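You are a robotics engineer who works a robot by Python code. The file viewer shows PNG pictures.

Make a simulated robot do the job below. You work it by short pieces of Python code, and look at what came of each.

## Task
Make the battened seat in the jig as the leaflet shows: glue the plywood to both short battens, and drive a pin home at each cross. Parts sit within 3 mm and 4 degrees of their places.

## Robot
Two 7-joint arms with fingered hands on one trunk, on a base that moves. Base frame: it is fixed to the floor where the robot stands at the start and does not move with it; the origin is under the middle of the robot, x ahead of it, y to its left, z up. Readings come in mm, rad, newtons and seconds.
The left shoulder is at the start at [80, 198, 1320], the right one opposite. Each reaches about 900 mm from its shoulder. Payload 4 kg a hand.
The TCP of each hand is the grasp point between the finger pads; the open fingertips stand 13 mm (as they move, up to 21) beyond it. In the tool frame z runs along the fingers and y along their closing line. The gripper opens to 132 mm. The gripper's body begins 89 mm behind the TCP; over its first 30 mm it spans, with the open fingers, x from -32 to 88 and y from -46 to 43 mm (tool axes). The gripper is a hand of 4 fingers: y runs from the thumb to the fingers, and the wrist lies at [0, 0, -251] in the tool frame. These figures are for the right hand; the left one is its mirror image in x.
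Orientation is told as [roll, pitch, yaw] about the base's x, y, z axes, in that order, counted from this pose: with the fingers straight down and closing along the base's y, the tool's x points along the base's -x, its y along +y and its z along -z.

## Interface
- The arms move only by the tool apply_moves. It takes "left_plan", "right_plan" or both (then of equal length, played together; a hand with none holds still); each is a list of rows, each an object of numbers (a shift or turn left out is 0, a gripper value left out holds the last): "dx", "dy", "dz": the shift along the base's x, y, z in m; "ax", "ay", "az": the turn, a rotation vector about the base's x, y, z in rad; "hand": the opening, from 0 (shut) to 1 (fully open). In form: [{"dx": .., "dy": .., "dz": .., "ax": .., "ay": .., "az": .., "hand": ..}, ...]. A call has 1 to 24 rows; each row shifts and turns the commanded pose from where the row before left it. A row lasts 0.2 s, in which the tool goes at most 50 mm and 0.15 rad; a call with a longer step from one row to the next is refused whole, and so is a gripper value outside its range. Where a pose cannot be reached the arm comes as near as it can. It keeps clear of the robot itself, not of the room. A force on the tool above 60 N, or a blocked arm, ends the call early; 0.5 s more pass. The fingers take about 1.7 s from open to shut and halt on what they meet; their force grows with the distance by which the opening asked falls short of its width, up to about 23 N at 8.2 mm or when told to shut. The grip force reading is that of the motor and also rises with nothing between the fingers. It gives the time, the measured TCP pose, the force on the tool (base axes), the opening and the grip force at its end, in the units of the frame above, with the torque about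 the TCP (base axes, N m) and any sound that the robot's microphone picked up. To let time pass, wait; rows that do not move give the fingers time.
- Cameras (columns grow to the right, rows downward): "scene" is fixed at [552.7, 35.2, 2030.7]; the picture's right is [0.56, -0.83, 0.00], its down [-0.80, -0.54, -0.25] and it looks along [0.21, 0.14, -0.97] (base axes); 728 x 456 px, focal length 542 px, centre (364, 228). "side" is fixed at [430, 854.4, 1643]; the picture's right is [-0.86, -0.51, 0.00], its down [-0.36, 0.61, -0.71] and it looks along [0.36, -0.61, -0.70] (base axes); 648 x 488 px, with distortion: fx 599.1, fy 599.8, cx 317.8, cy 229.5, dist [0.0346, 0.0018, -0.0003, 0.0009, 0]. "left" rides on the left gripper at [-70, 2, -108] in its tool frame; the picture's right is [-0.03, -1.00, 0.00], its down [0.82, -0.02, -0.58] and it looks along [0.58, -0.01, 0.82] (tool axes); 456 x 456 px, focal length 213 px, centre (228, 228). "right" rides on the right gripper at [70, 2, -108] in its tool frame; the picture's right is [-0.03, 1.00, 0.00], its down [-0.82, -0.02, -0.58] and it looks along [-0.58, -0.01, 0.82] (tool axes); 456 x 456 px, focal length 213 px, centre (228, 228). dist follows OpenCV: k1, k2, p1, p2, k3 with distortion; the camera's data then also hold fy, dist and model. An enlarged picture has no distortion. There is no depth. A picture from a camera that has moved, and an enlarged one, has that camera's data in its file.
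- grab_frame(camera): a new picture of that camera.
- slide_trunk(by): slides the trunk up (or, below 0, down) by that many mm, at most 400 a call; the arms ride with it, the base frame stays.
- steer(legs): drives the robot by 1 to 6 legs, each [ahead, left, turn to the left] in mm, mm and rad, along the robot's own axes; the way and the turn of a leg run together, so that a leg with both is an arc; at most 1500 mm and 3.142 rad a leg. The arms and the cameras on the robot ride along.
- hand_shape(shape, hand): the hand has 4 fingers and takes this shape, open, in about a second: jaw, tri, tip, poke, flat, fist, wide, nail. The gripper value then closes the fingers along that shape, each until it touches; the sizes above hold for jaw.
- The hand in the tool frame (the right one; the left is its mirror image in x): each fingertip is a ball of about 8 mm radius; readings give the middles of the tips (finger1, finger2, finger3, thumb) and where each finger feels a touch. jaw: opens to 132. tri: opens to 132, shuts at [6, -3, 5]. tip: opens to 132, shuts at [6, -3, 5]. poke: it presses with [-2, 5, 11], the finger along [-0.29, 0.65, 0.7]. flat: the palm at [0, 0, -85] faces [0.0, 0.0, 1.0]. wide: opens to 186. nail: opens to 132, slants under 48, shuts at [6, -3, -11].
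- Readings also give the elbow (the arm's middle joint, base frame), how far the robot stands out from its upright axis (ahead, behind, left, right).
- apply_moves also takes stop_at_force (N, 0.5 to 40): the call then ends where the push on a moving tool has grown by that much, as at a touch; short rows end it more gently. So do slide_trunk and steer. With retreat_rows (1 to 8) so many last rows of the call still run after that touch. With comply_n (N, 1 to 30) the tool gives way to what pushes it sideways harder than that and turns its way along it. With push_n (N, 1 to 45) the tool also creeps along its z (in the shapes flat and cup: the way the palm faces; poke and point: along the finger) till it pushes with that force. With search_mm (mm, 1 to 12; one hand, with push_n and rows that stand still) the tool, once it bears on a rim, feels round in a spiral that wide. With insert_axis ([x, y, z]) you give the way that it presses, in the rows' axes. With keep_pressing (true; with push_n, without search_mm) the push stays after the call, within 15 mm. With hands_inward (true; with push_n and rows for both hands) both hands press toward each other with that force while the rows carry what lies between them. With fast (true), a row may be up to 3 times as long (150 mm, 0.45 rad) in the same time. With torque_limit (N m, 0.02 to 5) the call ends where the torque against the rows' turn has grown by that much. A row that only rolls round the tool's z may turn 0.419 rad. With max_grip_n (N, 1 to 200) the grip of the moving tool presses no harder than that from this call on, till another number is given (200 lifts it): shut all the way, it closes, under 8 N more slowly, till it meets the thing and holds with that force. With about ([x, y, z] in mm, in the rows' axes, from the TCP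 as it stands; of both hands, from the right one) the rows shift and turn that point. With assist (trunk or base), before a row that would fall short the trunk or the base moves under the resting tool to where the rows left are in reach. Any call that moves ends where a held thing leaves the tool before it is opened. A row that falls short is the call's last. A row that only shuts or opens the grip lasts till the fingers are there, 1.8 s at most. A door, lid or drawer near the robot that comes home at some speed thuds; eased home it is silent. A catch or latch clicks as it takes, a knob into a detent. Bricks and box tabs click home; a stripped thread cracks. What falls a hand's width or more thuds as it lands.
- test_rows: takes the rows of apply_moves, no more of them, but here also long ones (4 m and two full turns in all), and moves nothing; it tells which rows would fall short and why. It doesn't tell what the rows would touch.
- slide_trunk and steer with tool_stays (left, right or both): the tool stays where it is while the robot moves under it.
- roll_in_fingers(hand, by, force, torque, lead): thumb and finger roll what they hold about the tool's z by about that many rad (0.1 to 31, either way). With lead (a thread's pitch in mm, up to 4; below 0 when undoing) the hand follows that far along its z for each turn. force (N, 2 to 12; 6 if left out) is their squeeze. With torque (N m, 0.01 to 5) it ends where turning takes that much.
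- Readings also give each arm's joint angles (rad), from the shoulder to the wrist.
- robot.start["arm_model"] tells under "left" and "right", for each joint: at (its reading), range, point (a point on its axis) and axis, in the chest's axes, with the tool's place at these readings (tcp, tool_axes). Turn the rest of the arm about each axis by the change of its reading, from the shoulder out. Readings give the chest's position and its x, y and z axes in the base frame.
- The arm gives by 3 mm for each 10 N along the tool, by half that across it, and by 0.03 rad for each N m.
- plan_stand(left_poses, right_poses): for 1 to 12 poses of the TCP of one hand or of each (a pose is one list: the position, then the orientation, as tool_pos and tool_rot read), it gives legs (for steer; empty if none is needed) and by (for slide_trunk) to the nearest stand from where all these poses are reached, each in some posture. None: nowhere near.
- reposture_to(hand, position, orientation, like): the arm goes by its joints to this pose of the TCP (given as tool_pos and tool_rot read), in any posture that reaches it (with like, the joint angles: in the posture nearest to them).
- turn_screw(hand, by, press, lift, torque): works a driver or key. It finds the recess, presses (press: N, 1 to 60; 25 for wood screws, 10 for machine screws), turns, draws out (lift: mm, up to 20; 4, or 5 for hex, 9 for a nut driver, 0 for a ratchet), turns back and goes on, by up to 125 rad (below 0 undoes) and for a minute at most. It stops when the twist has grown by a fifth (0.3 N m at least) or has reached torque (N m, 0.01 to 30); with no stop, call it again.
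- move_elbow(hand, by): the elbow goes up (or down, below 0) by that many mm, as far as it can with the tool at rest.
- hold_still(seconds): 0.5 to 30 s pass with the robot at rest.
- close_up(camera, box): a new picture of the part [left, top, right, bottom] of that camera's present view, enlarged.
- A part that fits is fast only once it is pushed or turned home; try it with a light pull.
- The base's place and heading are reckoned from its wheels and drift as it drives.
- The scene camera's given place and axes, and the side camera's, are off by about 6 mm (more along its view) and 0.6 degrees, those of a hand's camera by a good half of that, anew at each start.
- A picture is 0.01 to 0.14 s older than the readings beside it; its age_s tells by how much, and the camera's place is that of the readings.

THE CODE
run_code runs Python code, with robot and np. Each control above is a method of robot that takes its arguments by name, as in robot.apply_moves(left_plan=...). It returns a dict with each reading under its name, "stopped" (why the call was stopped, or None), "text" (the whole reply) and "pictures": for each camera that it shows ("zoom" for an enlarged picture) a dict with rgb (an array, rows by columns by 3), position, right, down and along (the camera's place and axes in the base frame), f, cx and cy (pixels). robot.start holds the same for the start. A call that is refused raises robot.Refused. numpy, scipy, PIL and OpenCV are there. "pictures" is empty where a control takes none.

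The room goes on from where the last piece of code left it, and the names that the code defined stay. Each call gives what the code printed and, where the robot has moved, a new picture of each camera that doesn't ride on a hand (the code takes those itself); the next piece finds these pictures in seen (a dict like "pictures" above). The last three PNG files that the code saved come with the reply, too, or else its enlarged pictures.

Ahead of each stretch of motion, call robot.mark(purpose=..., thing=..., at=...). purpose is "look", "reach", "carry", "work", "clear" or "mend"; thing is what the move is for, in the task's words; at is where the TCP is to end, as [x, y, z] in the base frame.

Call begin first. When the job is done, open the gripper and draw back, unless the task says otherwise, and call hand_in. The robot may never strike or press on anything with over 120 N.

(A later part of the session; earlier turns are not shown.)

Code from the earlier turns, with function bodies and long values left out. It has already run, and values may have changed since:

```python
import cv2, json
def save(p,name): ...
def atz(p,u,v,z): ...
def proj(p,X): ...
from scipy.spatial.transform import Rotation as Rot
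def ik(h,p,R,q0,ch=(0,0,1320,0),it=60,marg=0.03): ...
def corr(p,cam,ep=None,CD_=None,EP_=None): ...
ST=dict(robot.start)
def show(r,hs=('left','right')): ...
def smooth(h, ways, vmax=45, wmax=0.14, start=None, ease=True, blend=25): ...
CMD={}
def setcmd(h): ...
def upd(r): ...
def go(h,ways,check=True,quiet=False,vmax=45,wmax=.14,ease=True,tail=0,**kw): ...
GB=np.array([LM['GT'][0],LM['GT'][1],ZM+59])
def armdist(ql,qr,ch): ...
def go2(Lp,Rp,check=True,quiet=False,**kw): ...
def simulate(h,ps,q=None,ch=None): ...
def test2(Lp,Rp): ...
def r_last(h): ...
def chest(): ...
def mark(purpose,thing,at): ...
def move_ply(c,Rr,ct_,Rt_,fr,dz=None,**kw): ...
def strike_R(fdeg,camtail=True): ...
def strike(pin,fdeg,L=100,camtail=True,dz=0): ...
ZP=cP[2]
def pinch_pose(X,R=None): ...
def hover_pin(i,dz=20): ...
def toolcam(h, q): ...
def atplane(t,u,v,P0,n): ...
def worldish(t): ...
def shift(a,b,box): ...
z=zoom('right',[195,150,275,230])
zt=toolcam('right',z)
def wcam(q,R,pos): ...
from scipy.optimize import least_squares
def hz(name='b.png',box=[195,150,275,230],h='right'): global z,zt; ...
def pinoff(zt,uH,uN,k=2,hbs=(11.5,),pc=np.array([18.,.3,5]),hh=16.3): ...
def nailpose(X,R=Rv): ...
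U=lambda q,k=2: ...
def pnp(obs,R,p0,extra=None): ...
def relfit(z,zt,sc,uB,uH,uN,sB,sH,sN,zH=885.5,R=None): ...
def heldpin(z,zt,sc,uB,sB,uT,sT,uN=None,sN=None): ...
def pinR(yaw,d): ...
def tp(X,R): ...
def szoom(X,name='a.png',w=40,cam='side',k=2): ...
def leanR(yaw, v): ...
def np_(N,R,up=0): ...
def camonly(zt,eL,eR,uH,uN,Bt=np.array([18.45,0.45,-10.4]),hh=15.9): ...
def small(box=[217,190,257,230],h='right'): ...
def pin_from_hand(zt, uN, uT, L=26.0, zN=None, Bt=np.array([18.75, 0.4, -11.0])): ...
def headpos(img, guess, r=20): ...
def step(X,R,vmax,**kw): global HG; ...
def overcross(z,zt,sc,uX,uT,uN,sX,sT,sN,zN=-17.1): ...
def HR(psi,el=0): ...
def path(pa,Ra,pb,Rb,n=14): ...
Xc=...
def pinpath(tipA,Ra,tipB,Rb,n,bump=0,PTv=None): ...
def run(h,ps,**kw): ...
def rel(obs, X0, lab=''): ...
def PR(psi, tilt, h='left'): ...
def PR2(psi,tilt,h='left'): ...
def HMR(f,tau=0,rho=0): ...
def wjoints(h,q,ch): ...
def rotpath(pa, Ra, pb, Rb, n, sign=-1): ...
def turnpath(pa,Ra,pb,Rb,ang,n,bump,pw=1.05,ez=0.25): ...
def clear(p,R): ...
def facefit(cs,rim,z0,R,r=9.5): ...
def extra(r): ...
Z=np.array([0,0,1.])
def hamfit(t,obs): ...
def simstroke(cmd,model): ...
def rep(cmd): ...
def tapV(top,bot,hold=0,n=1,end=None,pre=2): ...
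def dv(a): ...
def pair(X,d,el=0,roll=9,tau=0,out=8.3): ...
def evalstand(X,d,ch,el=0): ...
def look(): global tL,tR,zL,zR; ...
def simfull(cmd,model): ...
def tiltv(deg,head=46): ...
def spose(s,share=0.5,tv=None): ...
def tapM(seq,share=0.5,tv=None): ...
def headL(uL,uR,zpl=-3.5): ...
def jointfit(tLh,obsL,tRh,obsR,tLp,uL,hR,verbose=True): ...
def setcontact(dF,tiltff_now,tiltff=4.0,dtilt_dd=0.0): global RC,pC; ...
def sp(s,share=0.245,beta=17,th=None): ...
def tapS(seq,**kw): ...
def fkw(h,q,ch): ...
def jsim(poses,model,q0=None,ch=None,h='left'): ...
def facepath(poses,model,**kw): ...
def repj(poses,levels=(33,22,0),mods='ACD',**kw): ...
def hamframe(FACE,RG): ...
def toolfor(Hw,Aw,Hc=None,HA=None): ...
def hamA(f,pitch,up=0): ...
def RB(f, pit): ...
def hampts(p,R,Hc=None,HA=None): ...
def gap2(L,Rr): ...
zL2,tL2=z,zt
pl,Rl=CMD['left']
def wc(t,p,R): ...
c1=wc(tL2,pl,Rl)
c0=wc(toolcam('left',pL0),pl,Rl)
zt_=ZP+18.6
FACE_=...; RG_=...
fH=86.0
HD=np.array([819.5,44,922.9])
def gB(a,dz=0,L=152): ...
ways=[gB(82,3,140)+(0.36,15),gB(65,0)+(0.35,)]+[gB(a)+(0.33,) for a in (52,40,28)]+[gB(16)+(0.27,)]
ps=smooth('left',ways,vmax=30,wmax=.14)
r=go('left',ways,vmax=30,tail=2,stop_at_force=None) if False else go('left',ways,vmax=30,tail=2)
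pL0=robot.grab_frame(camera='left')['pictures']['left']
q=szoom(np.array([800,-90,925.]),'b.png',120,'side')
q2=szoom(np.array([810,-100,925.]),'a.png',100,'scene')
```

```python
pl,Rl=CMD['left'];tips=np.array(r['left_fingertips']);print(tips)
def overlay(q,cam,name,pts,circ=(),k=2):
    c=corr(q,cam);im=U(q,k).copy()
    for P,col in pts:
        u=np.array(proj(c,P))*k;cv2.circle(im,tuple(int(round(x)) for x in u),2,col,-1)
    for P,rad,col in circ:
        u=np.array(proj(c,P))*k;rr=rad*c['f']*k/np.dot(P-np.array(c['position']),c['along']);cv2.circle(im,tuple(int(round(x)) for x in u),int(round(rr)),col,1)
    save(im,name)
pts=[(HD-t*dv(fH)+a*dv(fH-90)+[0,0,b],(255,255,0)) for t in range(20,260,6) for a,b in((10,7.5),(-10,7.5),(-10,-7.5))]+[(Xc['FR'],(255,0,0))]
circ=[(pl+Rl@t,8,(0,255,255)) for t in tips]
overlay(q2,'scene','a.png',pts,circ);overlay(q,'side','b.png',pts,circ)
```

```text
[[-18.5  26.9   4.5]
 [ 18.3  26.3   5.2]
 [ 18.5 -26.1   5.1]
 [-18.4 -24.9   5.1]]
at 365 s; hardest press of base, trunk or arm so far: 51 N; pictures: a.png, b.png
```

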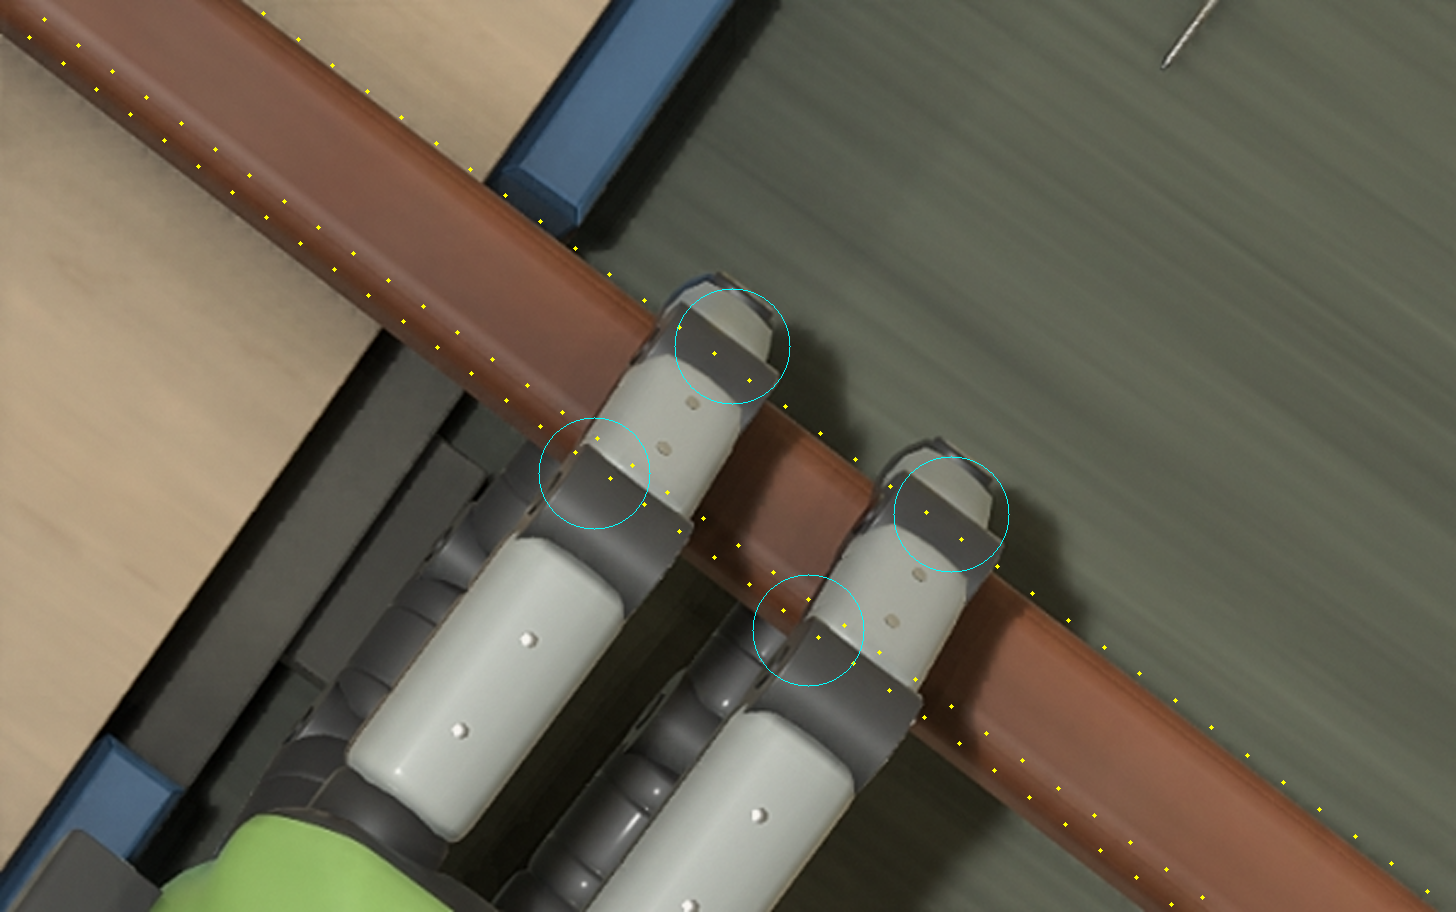

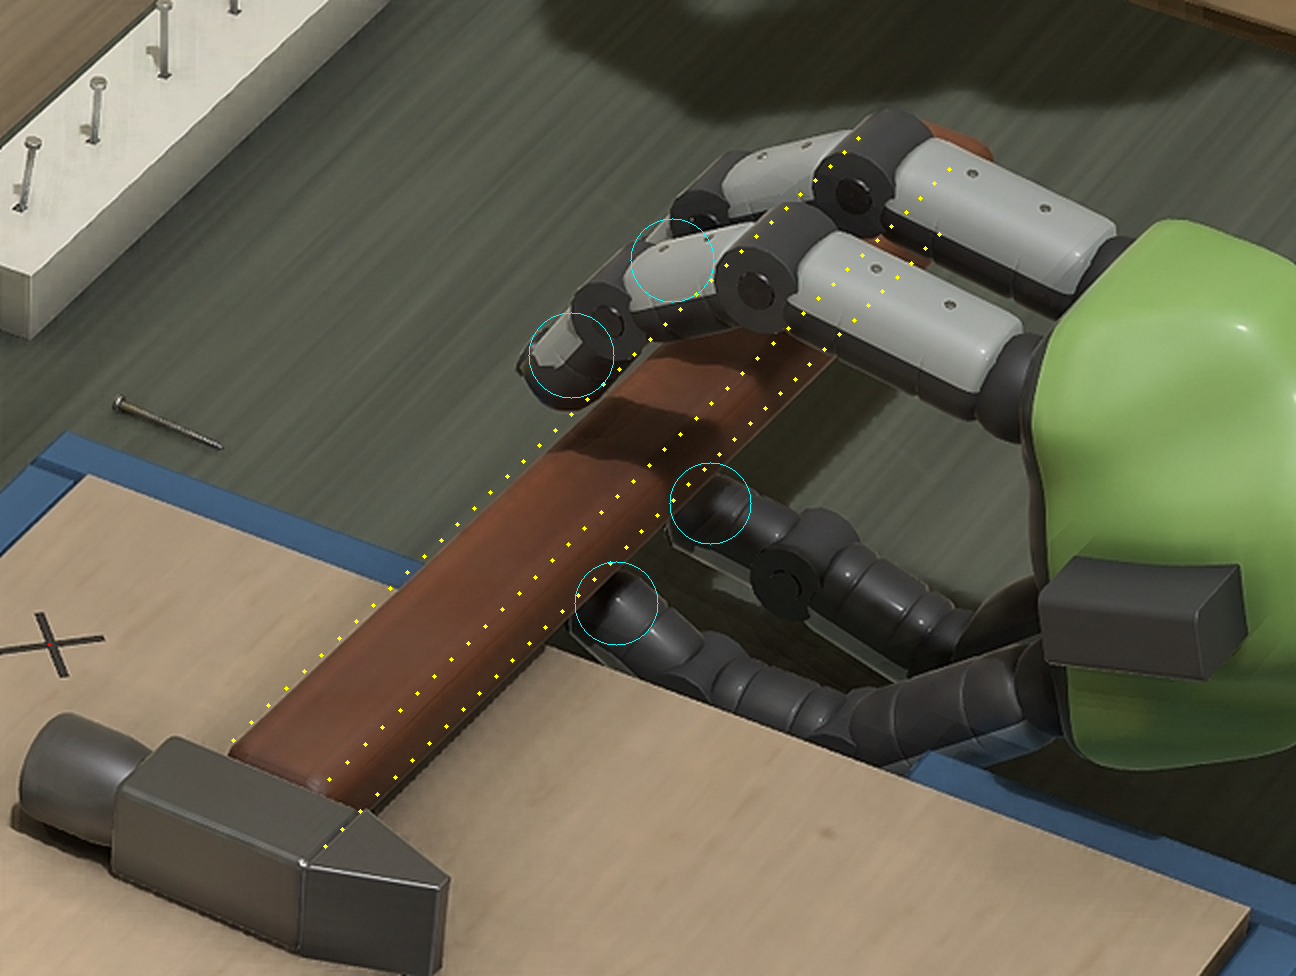

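```python
pl,Rl=CMD['left']
tg=pl-2.0*dv(fH-90)-[0,0,1.3]
mark('reach','hammer',tg)
r=run('left',[(tg,Rl,0.24),(tg,Rl,0.21)])
r=robot.apply_moves(left_plan=[{'hand':0.0},{},{}],max_grip_n=200);upd(r);show(r,('left',));print(r['left_fingertips'],r.get('left_touch'),r.get('left_mean force'))
pL0=robot.grab_frame(camera='left')['pictures']['left'];save(U(pL0,2),'c.png')
q=szoom(np.array([810,-40,925.]),'b.png',120,'side')
```

```text
t 365.5 stopped: None
  left [804.4, -103.7, 923.8] [ 73.9   0.1 -94. ] F [0.7, 0.5, 0.1] T [-0.01, 0.02, 0.01] gap 25.9 grip 0.0 q [-0.937, -0.311, 0.792, 1.234, -0.803, -1.119, 1.473]
  >> left joints allow a turn about the tool's z of: [4.887, -1.571] | hardest press of base, trunk or arm so far: 51 N | stops so far: 2
 tips [[-18.2, 21.8, 5.0], [17.9, 21.2, 5.4], [17.8, -20.3, 5.1], [-19.2, -21.0, 6.2]] touch None meanF None
t 366.9 stopped: None
  left [804.6, -103.7, 924.0] [ 73.9   0.3 -94. ] F [0.3, 0.4, 0.0] T [0.06, -0.12, -0.06] gap 13.7 grip 22.5 q [-0.937, -0.311, 0.791, 1.236, -0.806, -1.115, 1.471]
  >> left joints allow a turn about the tool's z of: [4.887, -1.571] | hardest press of base, trunk or arm so far: 51 N | stops so far: 2
[[-18.4, 15.1, 5.0], [18.2, 15.0, 5.4], [17.8, -13.4, 4.1], [-19.4, -12.8, 4.2]] [[-18.3, 11.0, 5.8], [18.1, 10.5, 5.7], [17.8, -8.2, 3.1], [-19.1, -8.9, 4.3]] [0.05, 0.0, 0.09]
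at 367 s; hardest press of base, trunk or arm so far: 51 N; pictures: scene, side, c.png, b.png
```

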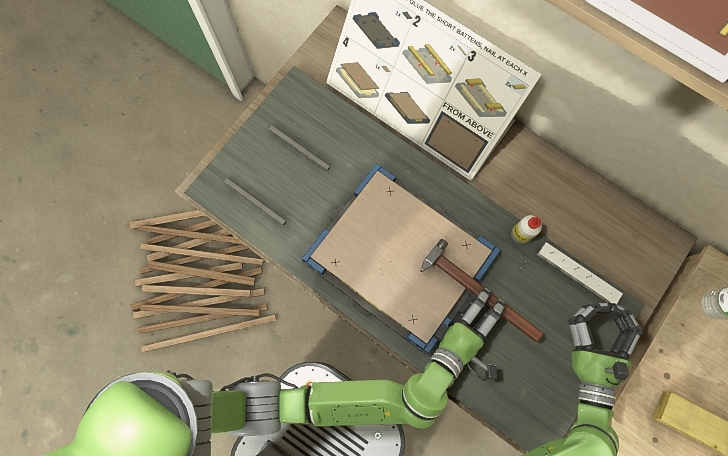

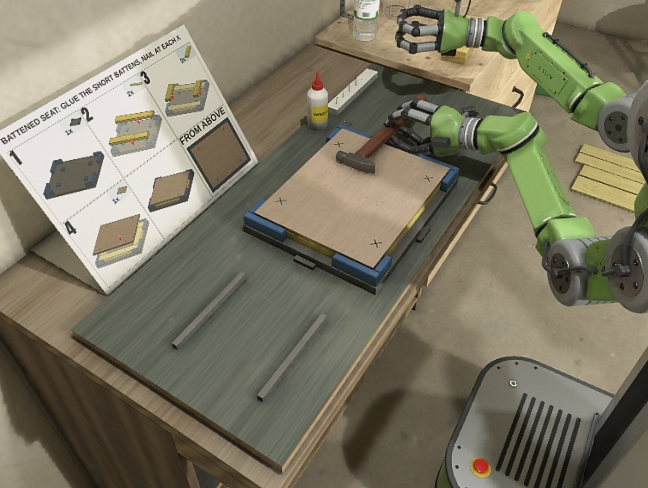

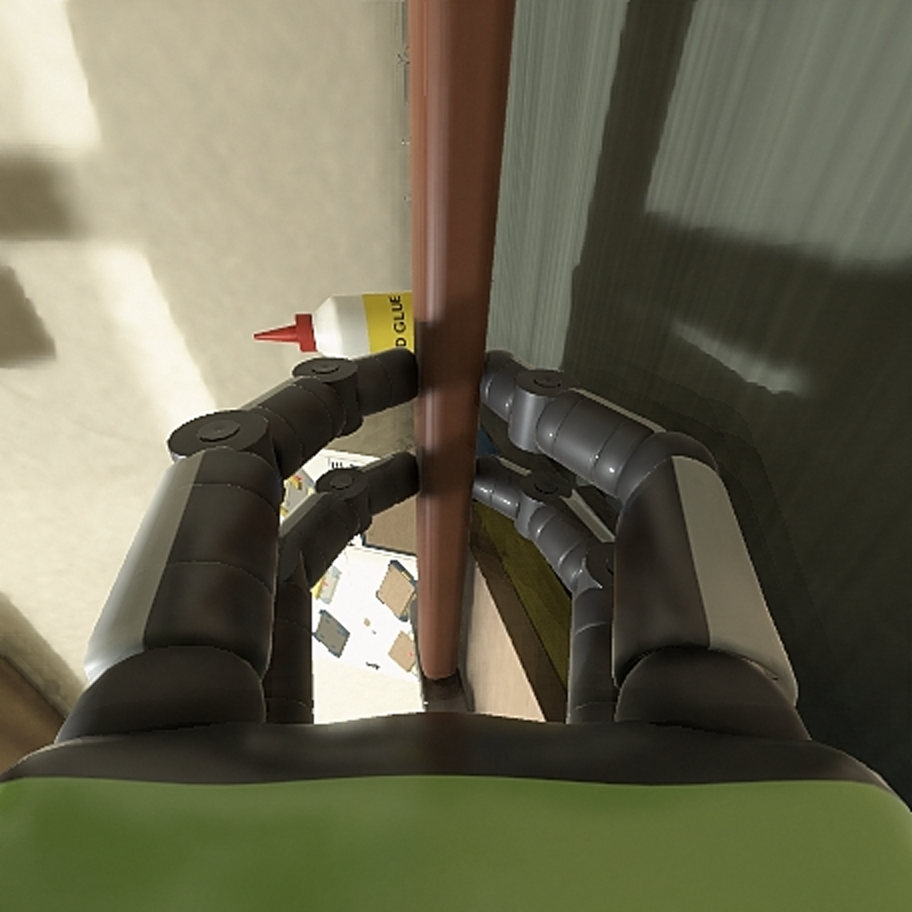

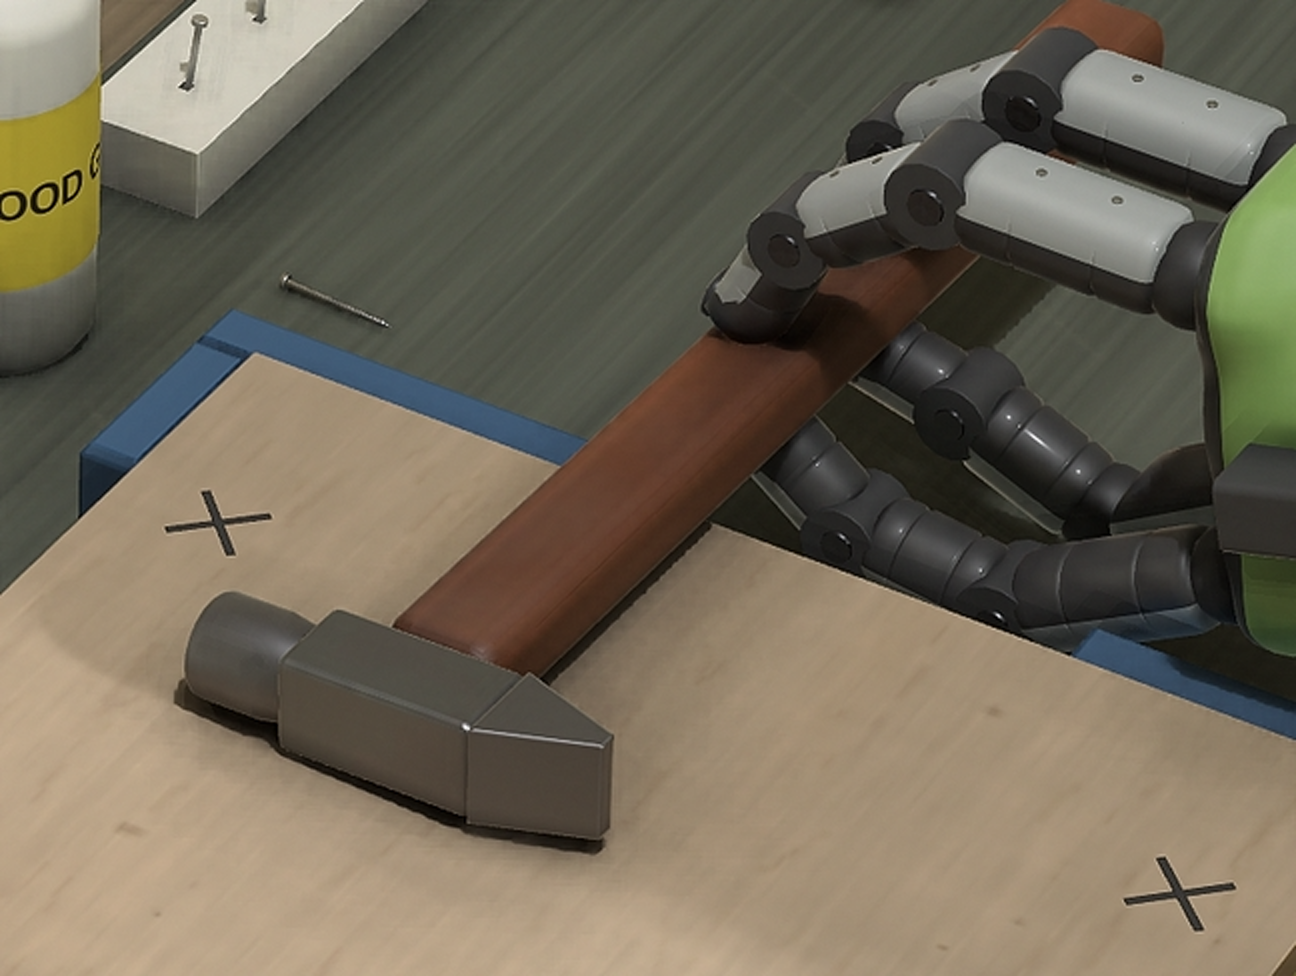

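```python
pl,Rl=CMD['left'];G0=pl+4.5*Rl[:,2]
def gU(G,f,a): R=RB(f,a);return (G-4.5*R[:,2],R)
ways=[gU(G0+[0,0,22],fH,22)+(None,14),gU(G0+[-12,8,62],80,50)+(None,25),gU(G0+[-40,25,78],66,80)+(None,30)]
mark('carry','hammer',ways[-1][0])
r=go('left',ways,tail=2)
print(r['left_fingertips'],r.get('left_touch'),r['left_torque'],r['chest position'])
pL0=robot.grab_frame(camera='left')['pictures']['left'];save(U(pL0,2),'c.png')
q=szoom(CMD['left'][0]+CMD['left'][1]@np.array([80,0,0]),'b.png',160,'side')
```

```text
t 369.8 stopped: None
  left [767.5, -78.0, 1004.7] [   9.9   -0.3 -114.1] F [-0.2, 0.3, -2.9] T [-0.27, 0.13, 0.02] gap 13.7 grip 22.9 q [-0.614, 0.068, 1.45, 0.555, 0.909, -2.44, 1.114]
  >> left joints allow a turn about the tool's z of: [4.363, -1.92] | hardest press of base, trunk or arm so far: 51 N | stops so far: 2
  cmd [ 766.2  -82.2 1004. ] read-cmd [-1.2  0.8  0.7] cam-cmd [ 0.8  0.7 -0.8] [-0.23  0.3  -0.07] meanF [-0.32, -0.11, -2.69]
[[-18.4, 15.1, 5.0], [17.7, 14.2, 4.8], [18.1, -14.7, 4.9], [-19.2, -13.2, 3.7]] [[-19.5, 9.3, 5.3], [17.6, 9.5, 5.5], [19.1, -8.8, 4.0], [-18.5, -7.5, 4.5]] [-0.27, 0.13, 0.02] [268.1, 7.7, 1278.1]
at 370 s; hardest press of base, trunk or arm so far: 51 N; pictures: scene, side, c.png, b.png
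```

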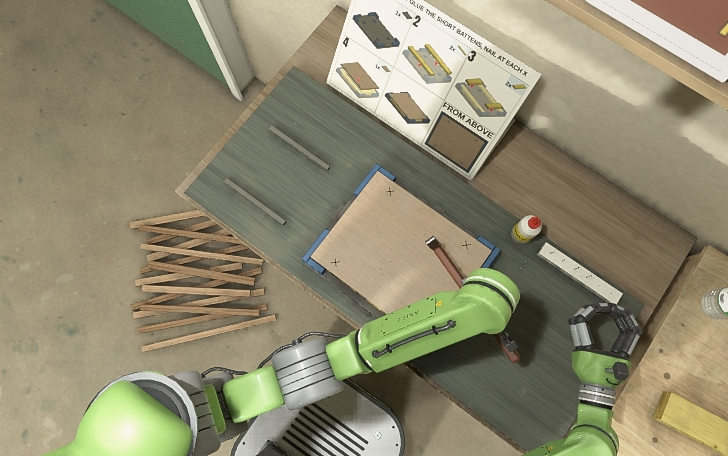

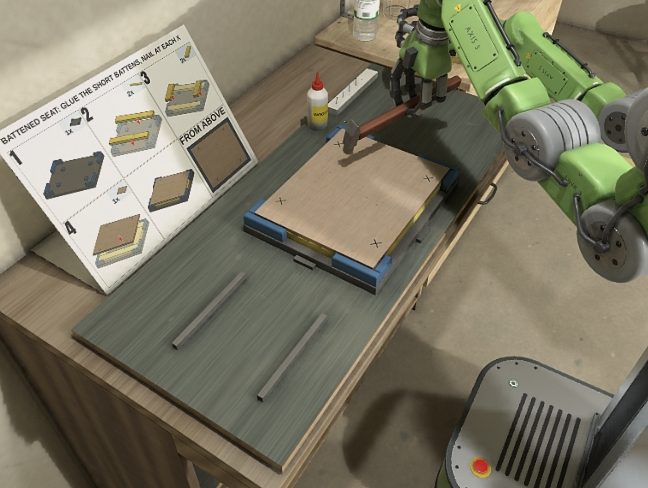

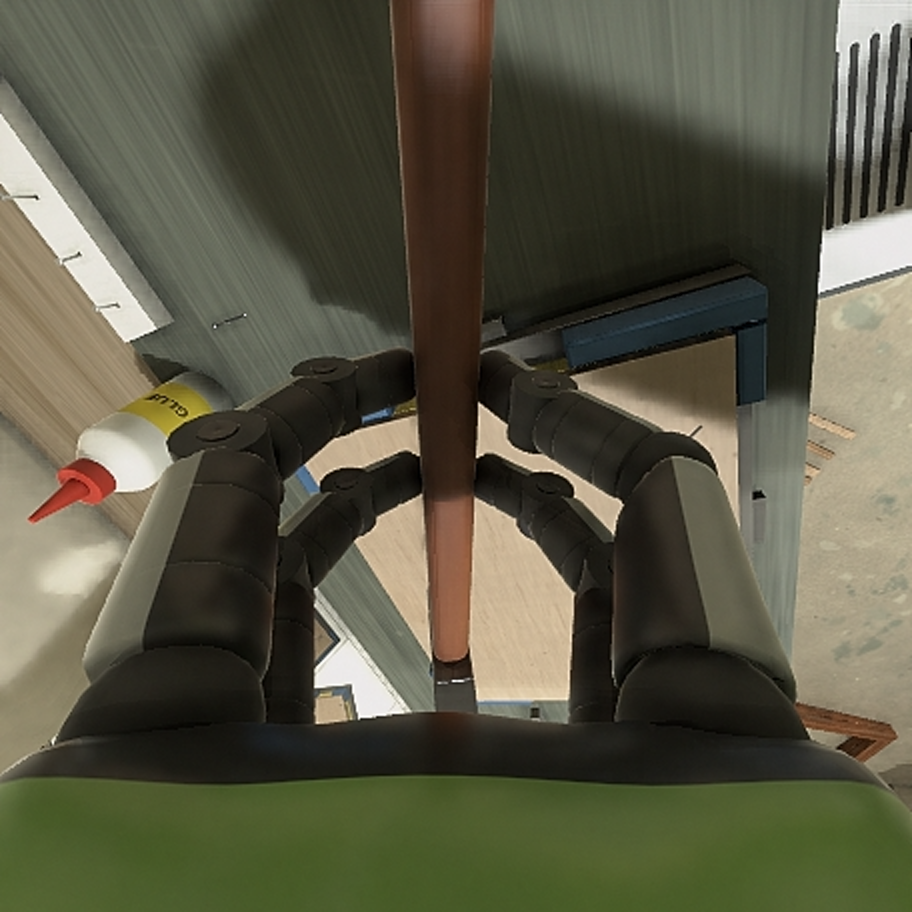

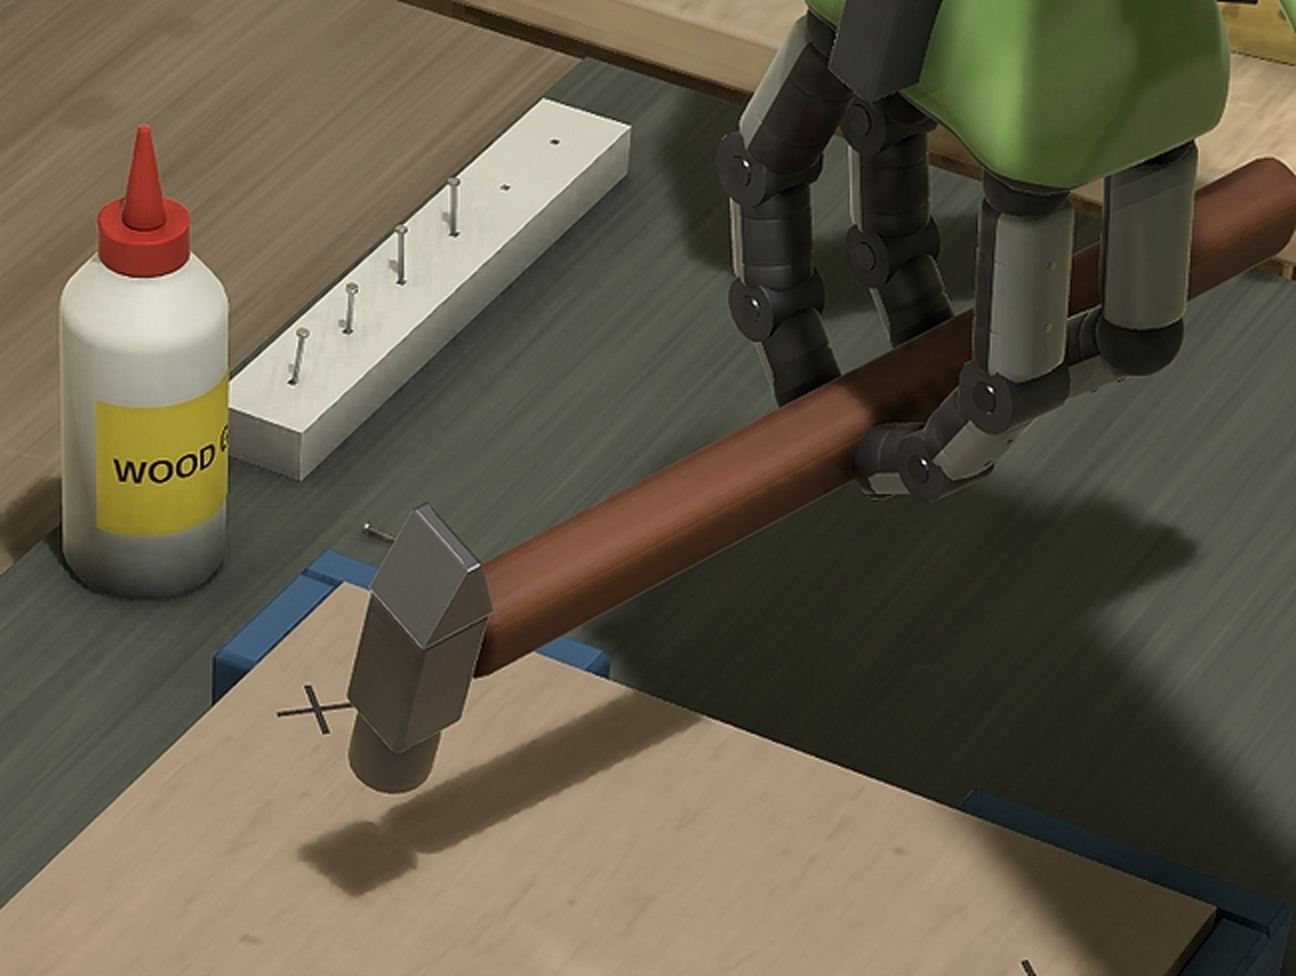

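```python
hz('a.png',[200,310,252,362],'left');zL2,tL2=z,zt
Hg=CMD['left'][0]+CMD['left'][1]@np.array([152,0,8])
qs=szoom(Hg,'b.png',80,'side');qc=szoom(Hg+[0,0,15],'c.png',60,'scene')
```

```text
at 370 s; hardest press of base, trunk or arm so far: 51 N; pictures: a.png, b.png, c.png
```

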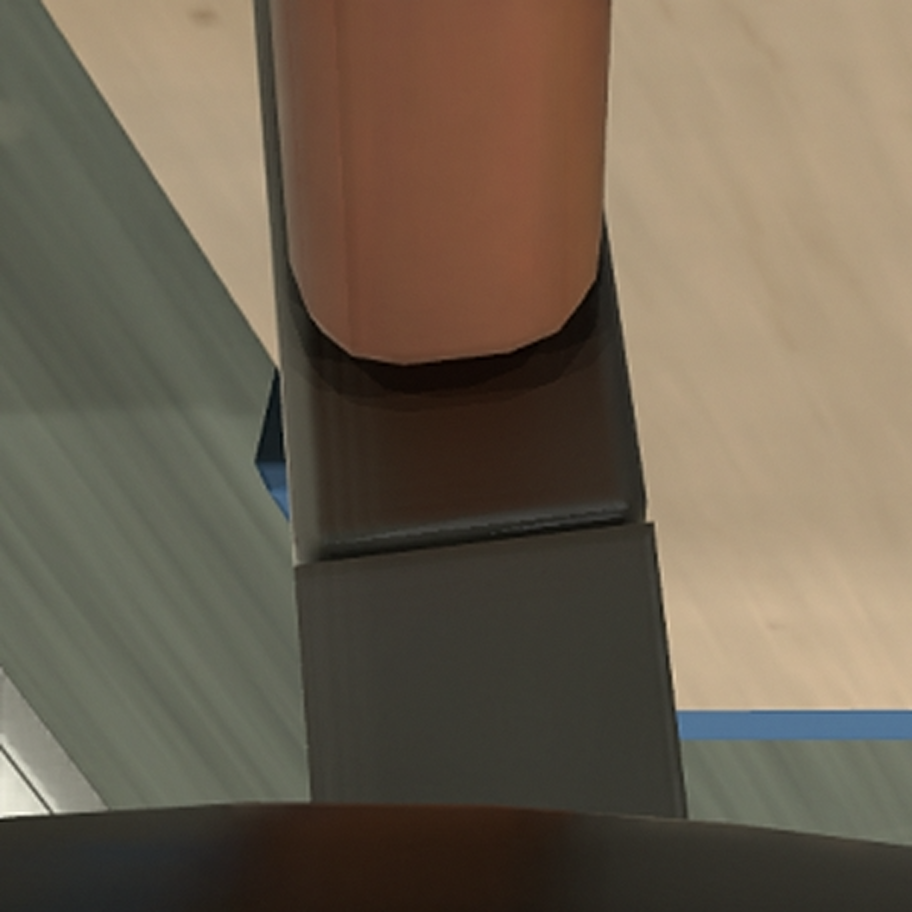

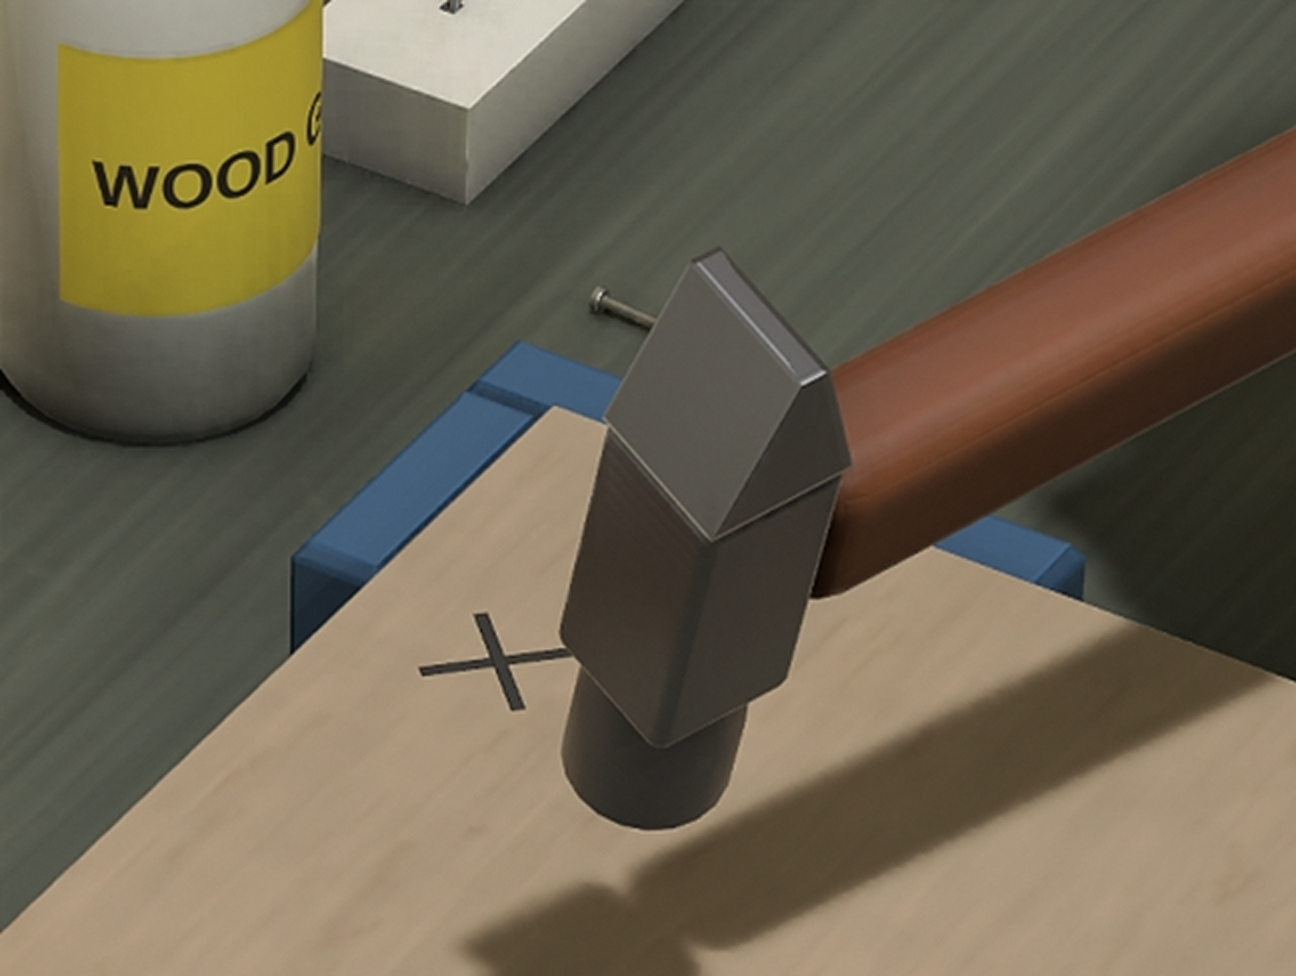

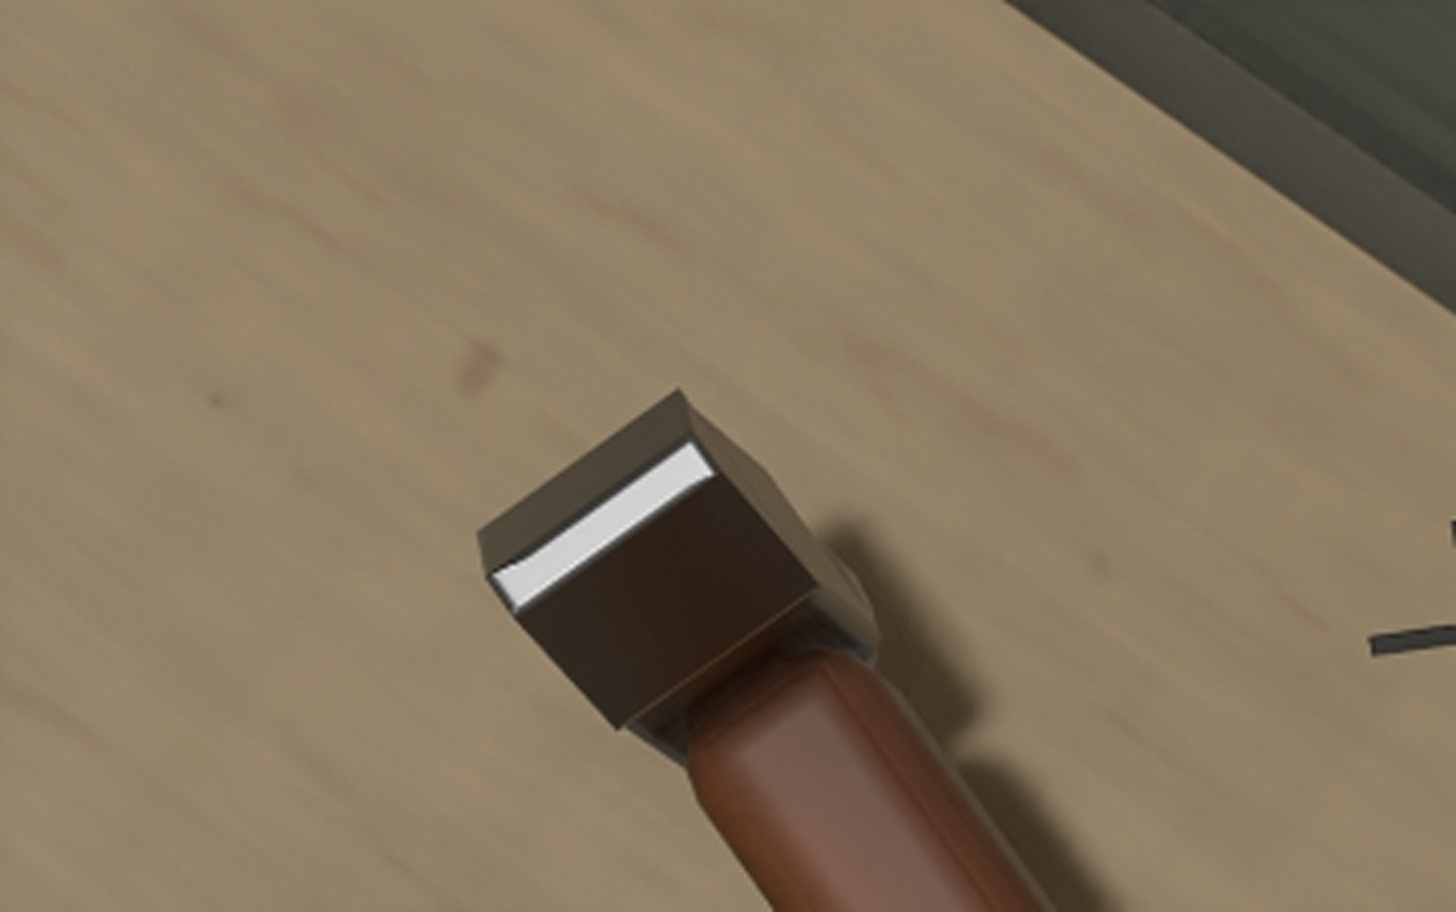

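```python
HP_={}
for nm,sx in(('h',-1),('o',1)):
    for ns,sy in(('l',1),('r',-1)):
        HP_['b'+nm+ns]=np.array([9.7*sx,9.4*sy,19.8]);HP_['t'+nm+ns]=np.array([1.9*sx,9.4*sy,41.3])
FC=np.array([0,0,-39.6])
AB0=np.array([[1,0,0],[0,-1,0],[0,0,-1.]]).T     # hammer axes in the left tool frame, grip B
def fitB(views,x0=None,verbose=True):
    """views: (kind,pic,obs); kind 'left' (tool cam), 'side','scene' (world), 'right' (tool cam of the right hand). Returns head centre and axes in the left tool frame, and the offset of the real hand from CMD"""
    pl,Rl=CMD['left'];pr_,Rr=CMD['right']
    def inT(x,P): return x[3:6]+Rot.from_rotvec(x[:3]).apply(AB0@P)
    cams=[(k,corr(q,k) if k in('side','scene') else q,o) for k,q,o in views]
    def f(x):
        e=[]
        for k,c,o in cams:
            for n,uv in o.items():
                P=inT(x,HP_[n])
                if k!='left': P=pl+x[6:9]+Rl@P
                if k=='right': P=Rr.T@(P-pr_-x[9:12])
                e+=list((np.array(proj(c,P))*2-uv)/3)
        A=Rot.from_rotvec(x[:3]).apply(AB0[:,0]);g=x[3:6]-A*x[3]/A[0]     # handle axis at the grip
        return np.r_[e,x[6:9]/1.5,x[9:12]/2,(g[1]-GB[1])/1.0,(g[2]-GB[2])/1.5,(x[3]-GB[0])/2]
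    s=least_squares(f,np.r_[0,0,0,152,0,8,np.zeros(6)] if x0 is None else x0);x=s.x
    A=Rot.from_rotvec(x[:3]).as_matrix()@AB0
    if verbose: print('rot',np.degrees(x[:3]).round(1),'head',x[3:6].round(1),'face',(x[3:6]+A@FC).round(1),'offL',x[6:9].round(1),'offR',x[9:].round(1),'res',np.abs(s.fun[:-9]).max().round(1)*3)
    return x[3:6],A,x[6:9],x[9:]
GB=np.array([152,0.5,4.5])
Hc,HA,offL,offR=fitB([('left',tL2,dict(bhr=(296,567),bhl=(653,522))),
 ('side',qs,dict(tol=(801,389),thl=(830,372),tor=(692,263),thr=(720,246),bor=(604,420),bol=(713,538),bhl=(851,466))),
 ('scene',qc,dict(tol=(487,575),thl=(515,613),tor=(690,436),thr=(719,476),bol=(477,535),bor=(679,388),bhr=(818,588),bhl=(618,730)))])
```

```text
rot [-6.8 -4.  -1.6] head [147.3  -3.   14.1] face [144.7   1.8  53.3] offL [-1.4  0.8 -2.1] offR [0. 0. 0.] res 10.2
at 370 s; hardest press of base, trunk or arm so far: 51 N; pictures: none, as the robot has not moved
```

```python
def hamW(f,tilt,up=0):
    """world axes of the hammer: handle heading f, peen leaning by tilt to the left of f, tail raised by up"""
    e=dv(f);n=dv(f+90);A=np.array([e,n,Z]).T
    return Rot.from_rotvec(np.radians(up)*n).as_matrix()@Rot.from_rotvec(-np.radians(tilt)*e).as_matrix()@A
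def toolface(F,Aw): R=Aw@HA.T;return (F-R@(Hc+HA@FC),R)
def jline(pose,q0,ch,v,W=(1,1,1,1)):
    q,e1,e2=ik('left',pose[0],pose[1],q0,ch,it=100,marg=.01)
    Ft=Hc+HA@FC;F=lambda q:(lambda p,R:p+R@Ft)(*fkw('left',q,ch))
    J=np.array([(F(q+1e-5*np.eye(7)[i])-F(q))/1e-5 for i in range(4)]).T
    Wm=np.diag(W);dq=Wm@np.linalg.pinv(J@Wm)@v
    return q,np.r_[dq,0,0,0],e1
dH=76.;fB=dH-90
F0=Xc['FR']+[0,0,25.3]+5.5*dv(dH);poseC=toolface(F0,hamW(fB,13,2))
ch0=chest();ql0=np.array(ST['left_joint angles']);qr0=np.array(ST['right_joint angles'])
for dx,dz in((0,0),(0,50),(0,100),(-60,0),(-60,50),(50,100),(50,150)):
    ch=(ch0[0]+dx,ch0[1],ch0[2]+dz,ch0[3])
    Q,E,M=simulate('left',smooth('left',[poseC]),ql0,ch)
    q,dq,e=jline(poseC,Q[-1],ch,Z+0.27*dv(dH))
    qr,e1,e2=ik('right',Xc['FR']+[0,0,35]+3.5*dv(dH),HR(dH,0),qr0,ch)
    print(dx,dz,round(e,1),q.round(2),'dq/100mm',(dq*100).round(3)[:4],'pitch deg/100',round(np.degrees(dq[1:4].sum()*100),1),'R',round(e1,1),qr.round(2))
```

```text
0 0 0.0 [-0.32 -0.2   1.54  0.76  1.41 -2.85 -0.18] dq/100mm [ 0.047 -0.204  0.297  0.083] pitch deg/100 10.1 R 0.0 [ 0.12  0.19  0.66  0.56  2.12 -1.72  0.38]
0 50 0.0 [-0.32 -0.2   1.33  0.94  1.27 -2.71 -0.32] dq/100mm [ 0.047 -0.243  0.287  0.146] pitch deg/100 10.9 R 0.0 [ 0.12  0.33  0.48  0.44  2.14 -1.73  0.21]
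0 100 0.0 [-0.32 -0.2   1.16  1.02  1.11 -2.51 -0.49] dq/100mm [ 0.047 -0.273  0.279  0.193] pitch deg/100 11.4 R 0.0 [ 0.12  0.66  0.08  0.24  2.19 -1.75 -0.05]
-60 0 0.0 [-0.28  0.13  1.26  0.69  1.35 -2.79 -0.28] dq/100mm [ 0.043 -0.208  0.339  0.056] pitch deg/100 10.7 R 0.0 [ 0.11  0.64  0.32  0.28  2.14 -1.72  0.2 ]
-60 50 0.0 [-0.28  0.1   1.1   0.82  1.2  -2.62 -0.44] dq/100mm [ 0.043 -0.263  0.347  0.119] pitch deg/100 11.6 R 10.6 [ 0.11  1.12 -0.3   0.11  2.18 -1.72 -0.11]
50 100 0.0 [-0.36 -0.44  1.29  1.14  1.12 -2.53 -0.43] dq/100mm [ 0.051 -0.265  0.242  0.21 ] pitch deg/100 10.7 R 0.0 [ 0.13  0.19  0.47  0.5   2.16 -1.75  0.13]
50 150 0.0 [-0.36 -0.42  1.15  1.16  0.97 -2.33 -0.59] dq/100mm [ 0.051 -0.284  0.235  0.24 ] pitch deg/100 10.9 R 0.0 [ 0.13  0.56  0.06  0.26  2.2  -1.78 -0.14]
at 370 s; hardest press of base, trunk or arm so far: 51 N; pictures: none, as the robot has not moved
```

```python
dd2=dv(dH);ff2=dv(fB)
mark('carry','hammer',poseC[0]+[0,0,50])
r=robot.slide_trunk(by=70);upd(r);print(r['stopped'],r['chest position'])
for h in('left','right'): CMD[h]=(CMD[h][0]+[0,0,70],CMD[h][1])
for h in('left','right'): print(h,(r_last(h)[0]-CMD[h][0]).round(1))
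hov=toolface(F0+48*Z+20*dd2,hamW(fB,13,-3))
Lp=smooth('left',[toolface(F0+[-15,45,70],hamW(25,2,0)),hov],vmax=40)
RR=HR(dH,0);pRt=Xc['FR']+[0,0,35.5+9]+3.5*dd2-0.9*ff2
Rp=smooth('right',[(np.array([880,-130,1035.]),HR(58,0)),(pRt-25*dd2+[0,0,14],RR),(pRt,RR,None,14)],vmax=38)
print(len(Lp),len(Rp))
n=max(len(Lp),len(Rp)+4);Rp=[(CMD['right'][0],CMD['right'][1])]*(n-len(Rp))+Rp;Lp+=[Lp[-1]]*(n-len(Lp))
def hampts(p,R):
    h=p+R@Hc;A=R@HA
    return np.array([h+t*A[:,2] for t in (-33,-20,0,20,35)]+[h-t*A[:,0] for t in np.arange(20,265,15)])
print([round(gap2(a,b)) for a,b in zip(Lp,Rp)])
Q,E,M=simulate('left',Lp);Qr,Er,Mr=simulate('right',Rp);print(E.max().round(1),M.min().round(),Er.max().round(1),Mr.min().round(),min(armdist(a,b,chest()) for a,b in zip(Q,Qr)).round())
print(test2(Lp,Rp))
```

```text
None [268.2, 7.7, 1346.7]
left [-0.6 -0.6 -0.5]
right [ 1.  -1.5  1.3]
12 11
[107, 125, 136, 147, 149, 140, 131, 125, 123, 120, 86, 53, 34, 24, 20]
0.0 73.0 0.0 38.0 246.0
every row is in reach
left fingertips at the last pose, as now bent (base frame): [[725.0, 59.0, 1016.0], [760.0, 51.0, 1020.0], [767.0, 78.0, 1017.0], [731.0, 86.0, 1014.0]]
right fingertips at the last pose, as now bent (base frame): [[886.0, -11.0, 977.0], [887.0, -11.0, 941.0], [877.0, -8.0, 941.0], [874.0, -8.0, 977.0]]
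at 371 s; hardest press of base, trunk or arm so far: 51 N; pictures: scene, side
```

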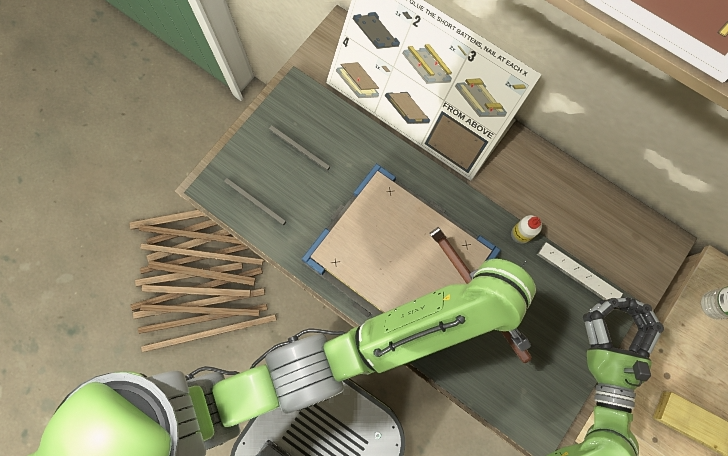

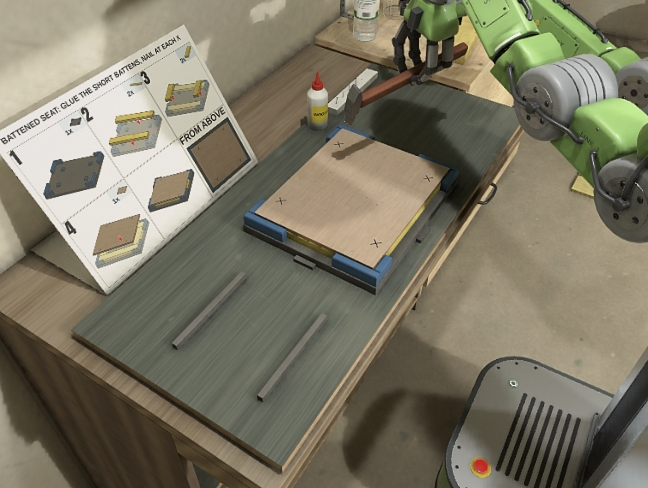

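```python
mark('carry','pin',pRt)
Lp=[w[:2] for w in Lp];Rp=[w[:2] for w in Rp]
r=go2(Lp+[Lp[-1]]*2,Rp+[Rp[-1]]*2,check=False)
print(r['chest position'],r['left_elbow'])
hz('b.png',[207,220,277,290],'right');zR,tR=z,zt
hz('a.png',[200,310,252,362],'left');zL2,tL2=z,zt
qs=szoom(F0+[0,0,35],'c.png',100,'side')
```

```text
t 374.9 stopped: None
  left [744.7, 71.2, 1022.8] [  6.2   7.2 165.4] F [-0.9, -0.5, -1.9] T [0.07, 0.26, 0.0] gap 14.0 grip 23.4 q [-0.272, -0.347, 1.443, 1.019, 1.203, -2.628, -0.428]
  right [883.2, 0.9, 958.3] [136.2  89.5  32.1] F [-0.4, -1.5, 0.7] T [0.03, -0.01, -0.01] gap 0.0 grip 5.1 q [0.12, 0.342, 0.442, 0.445, 2.157, -1.744, 0.183]
  >> left joints allow a turn about the tool's z of: [2.793, -3.491] | right joints allow a turn about the tool's z of: [2.967, -3.142] | hardest press of base, trunk or arm so far: 51 N | stops so far: 2
   left read-cmd [-1.3  1.6  1.7] meanF [-0.26, -0.02, -2.81] touch [[-18.5, 9.3, 5.2], [18.1, 9.8, 5.1], [18.7, -9.5, 5.0], [-18.0, -7.5, 3.2]]
   right read-cmd [ 0.4 -1.5  0.3] meanF [0.31, 0.17, -0.03] touch [None, [-17.7, 1.1, -3.5], [-18.6, 0.6, -3.4], None]
[269.9, 8.2, 1346.1] [448.3, 180.0, 1141.4]
at 375 s; hardest press of base, trunk or arm so far: 51 N; pictures: scene, side, b.png, a.png, c.png
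```

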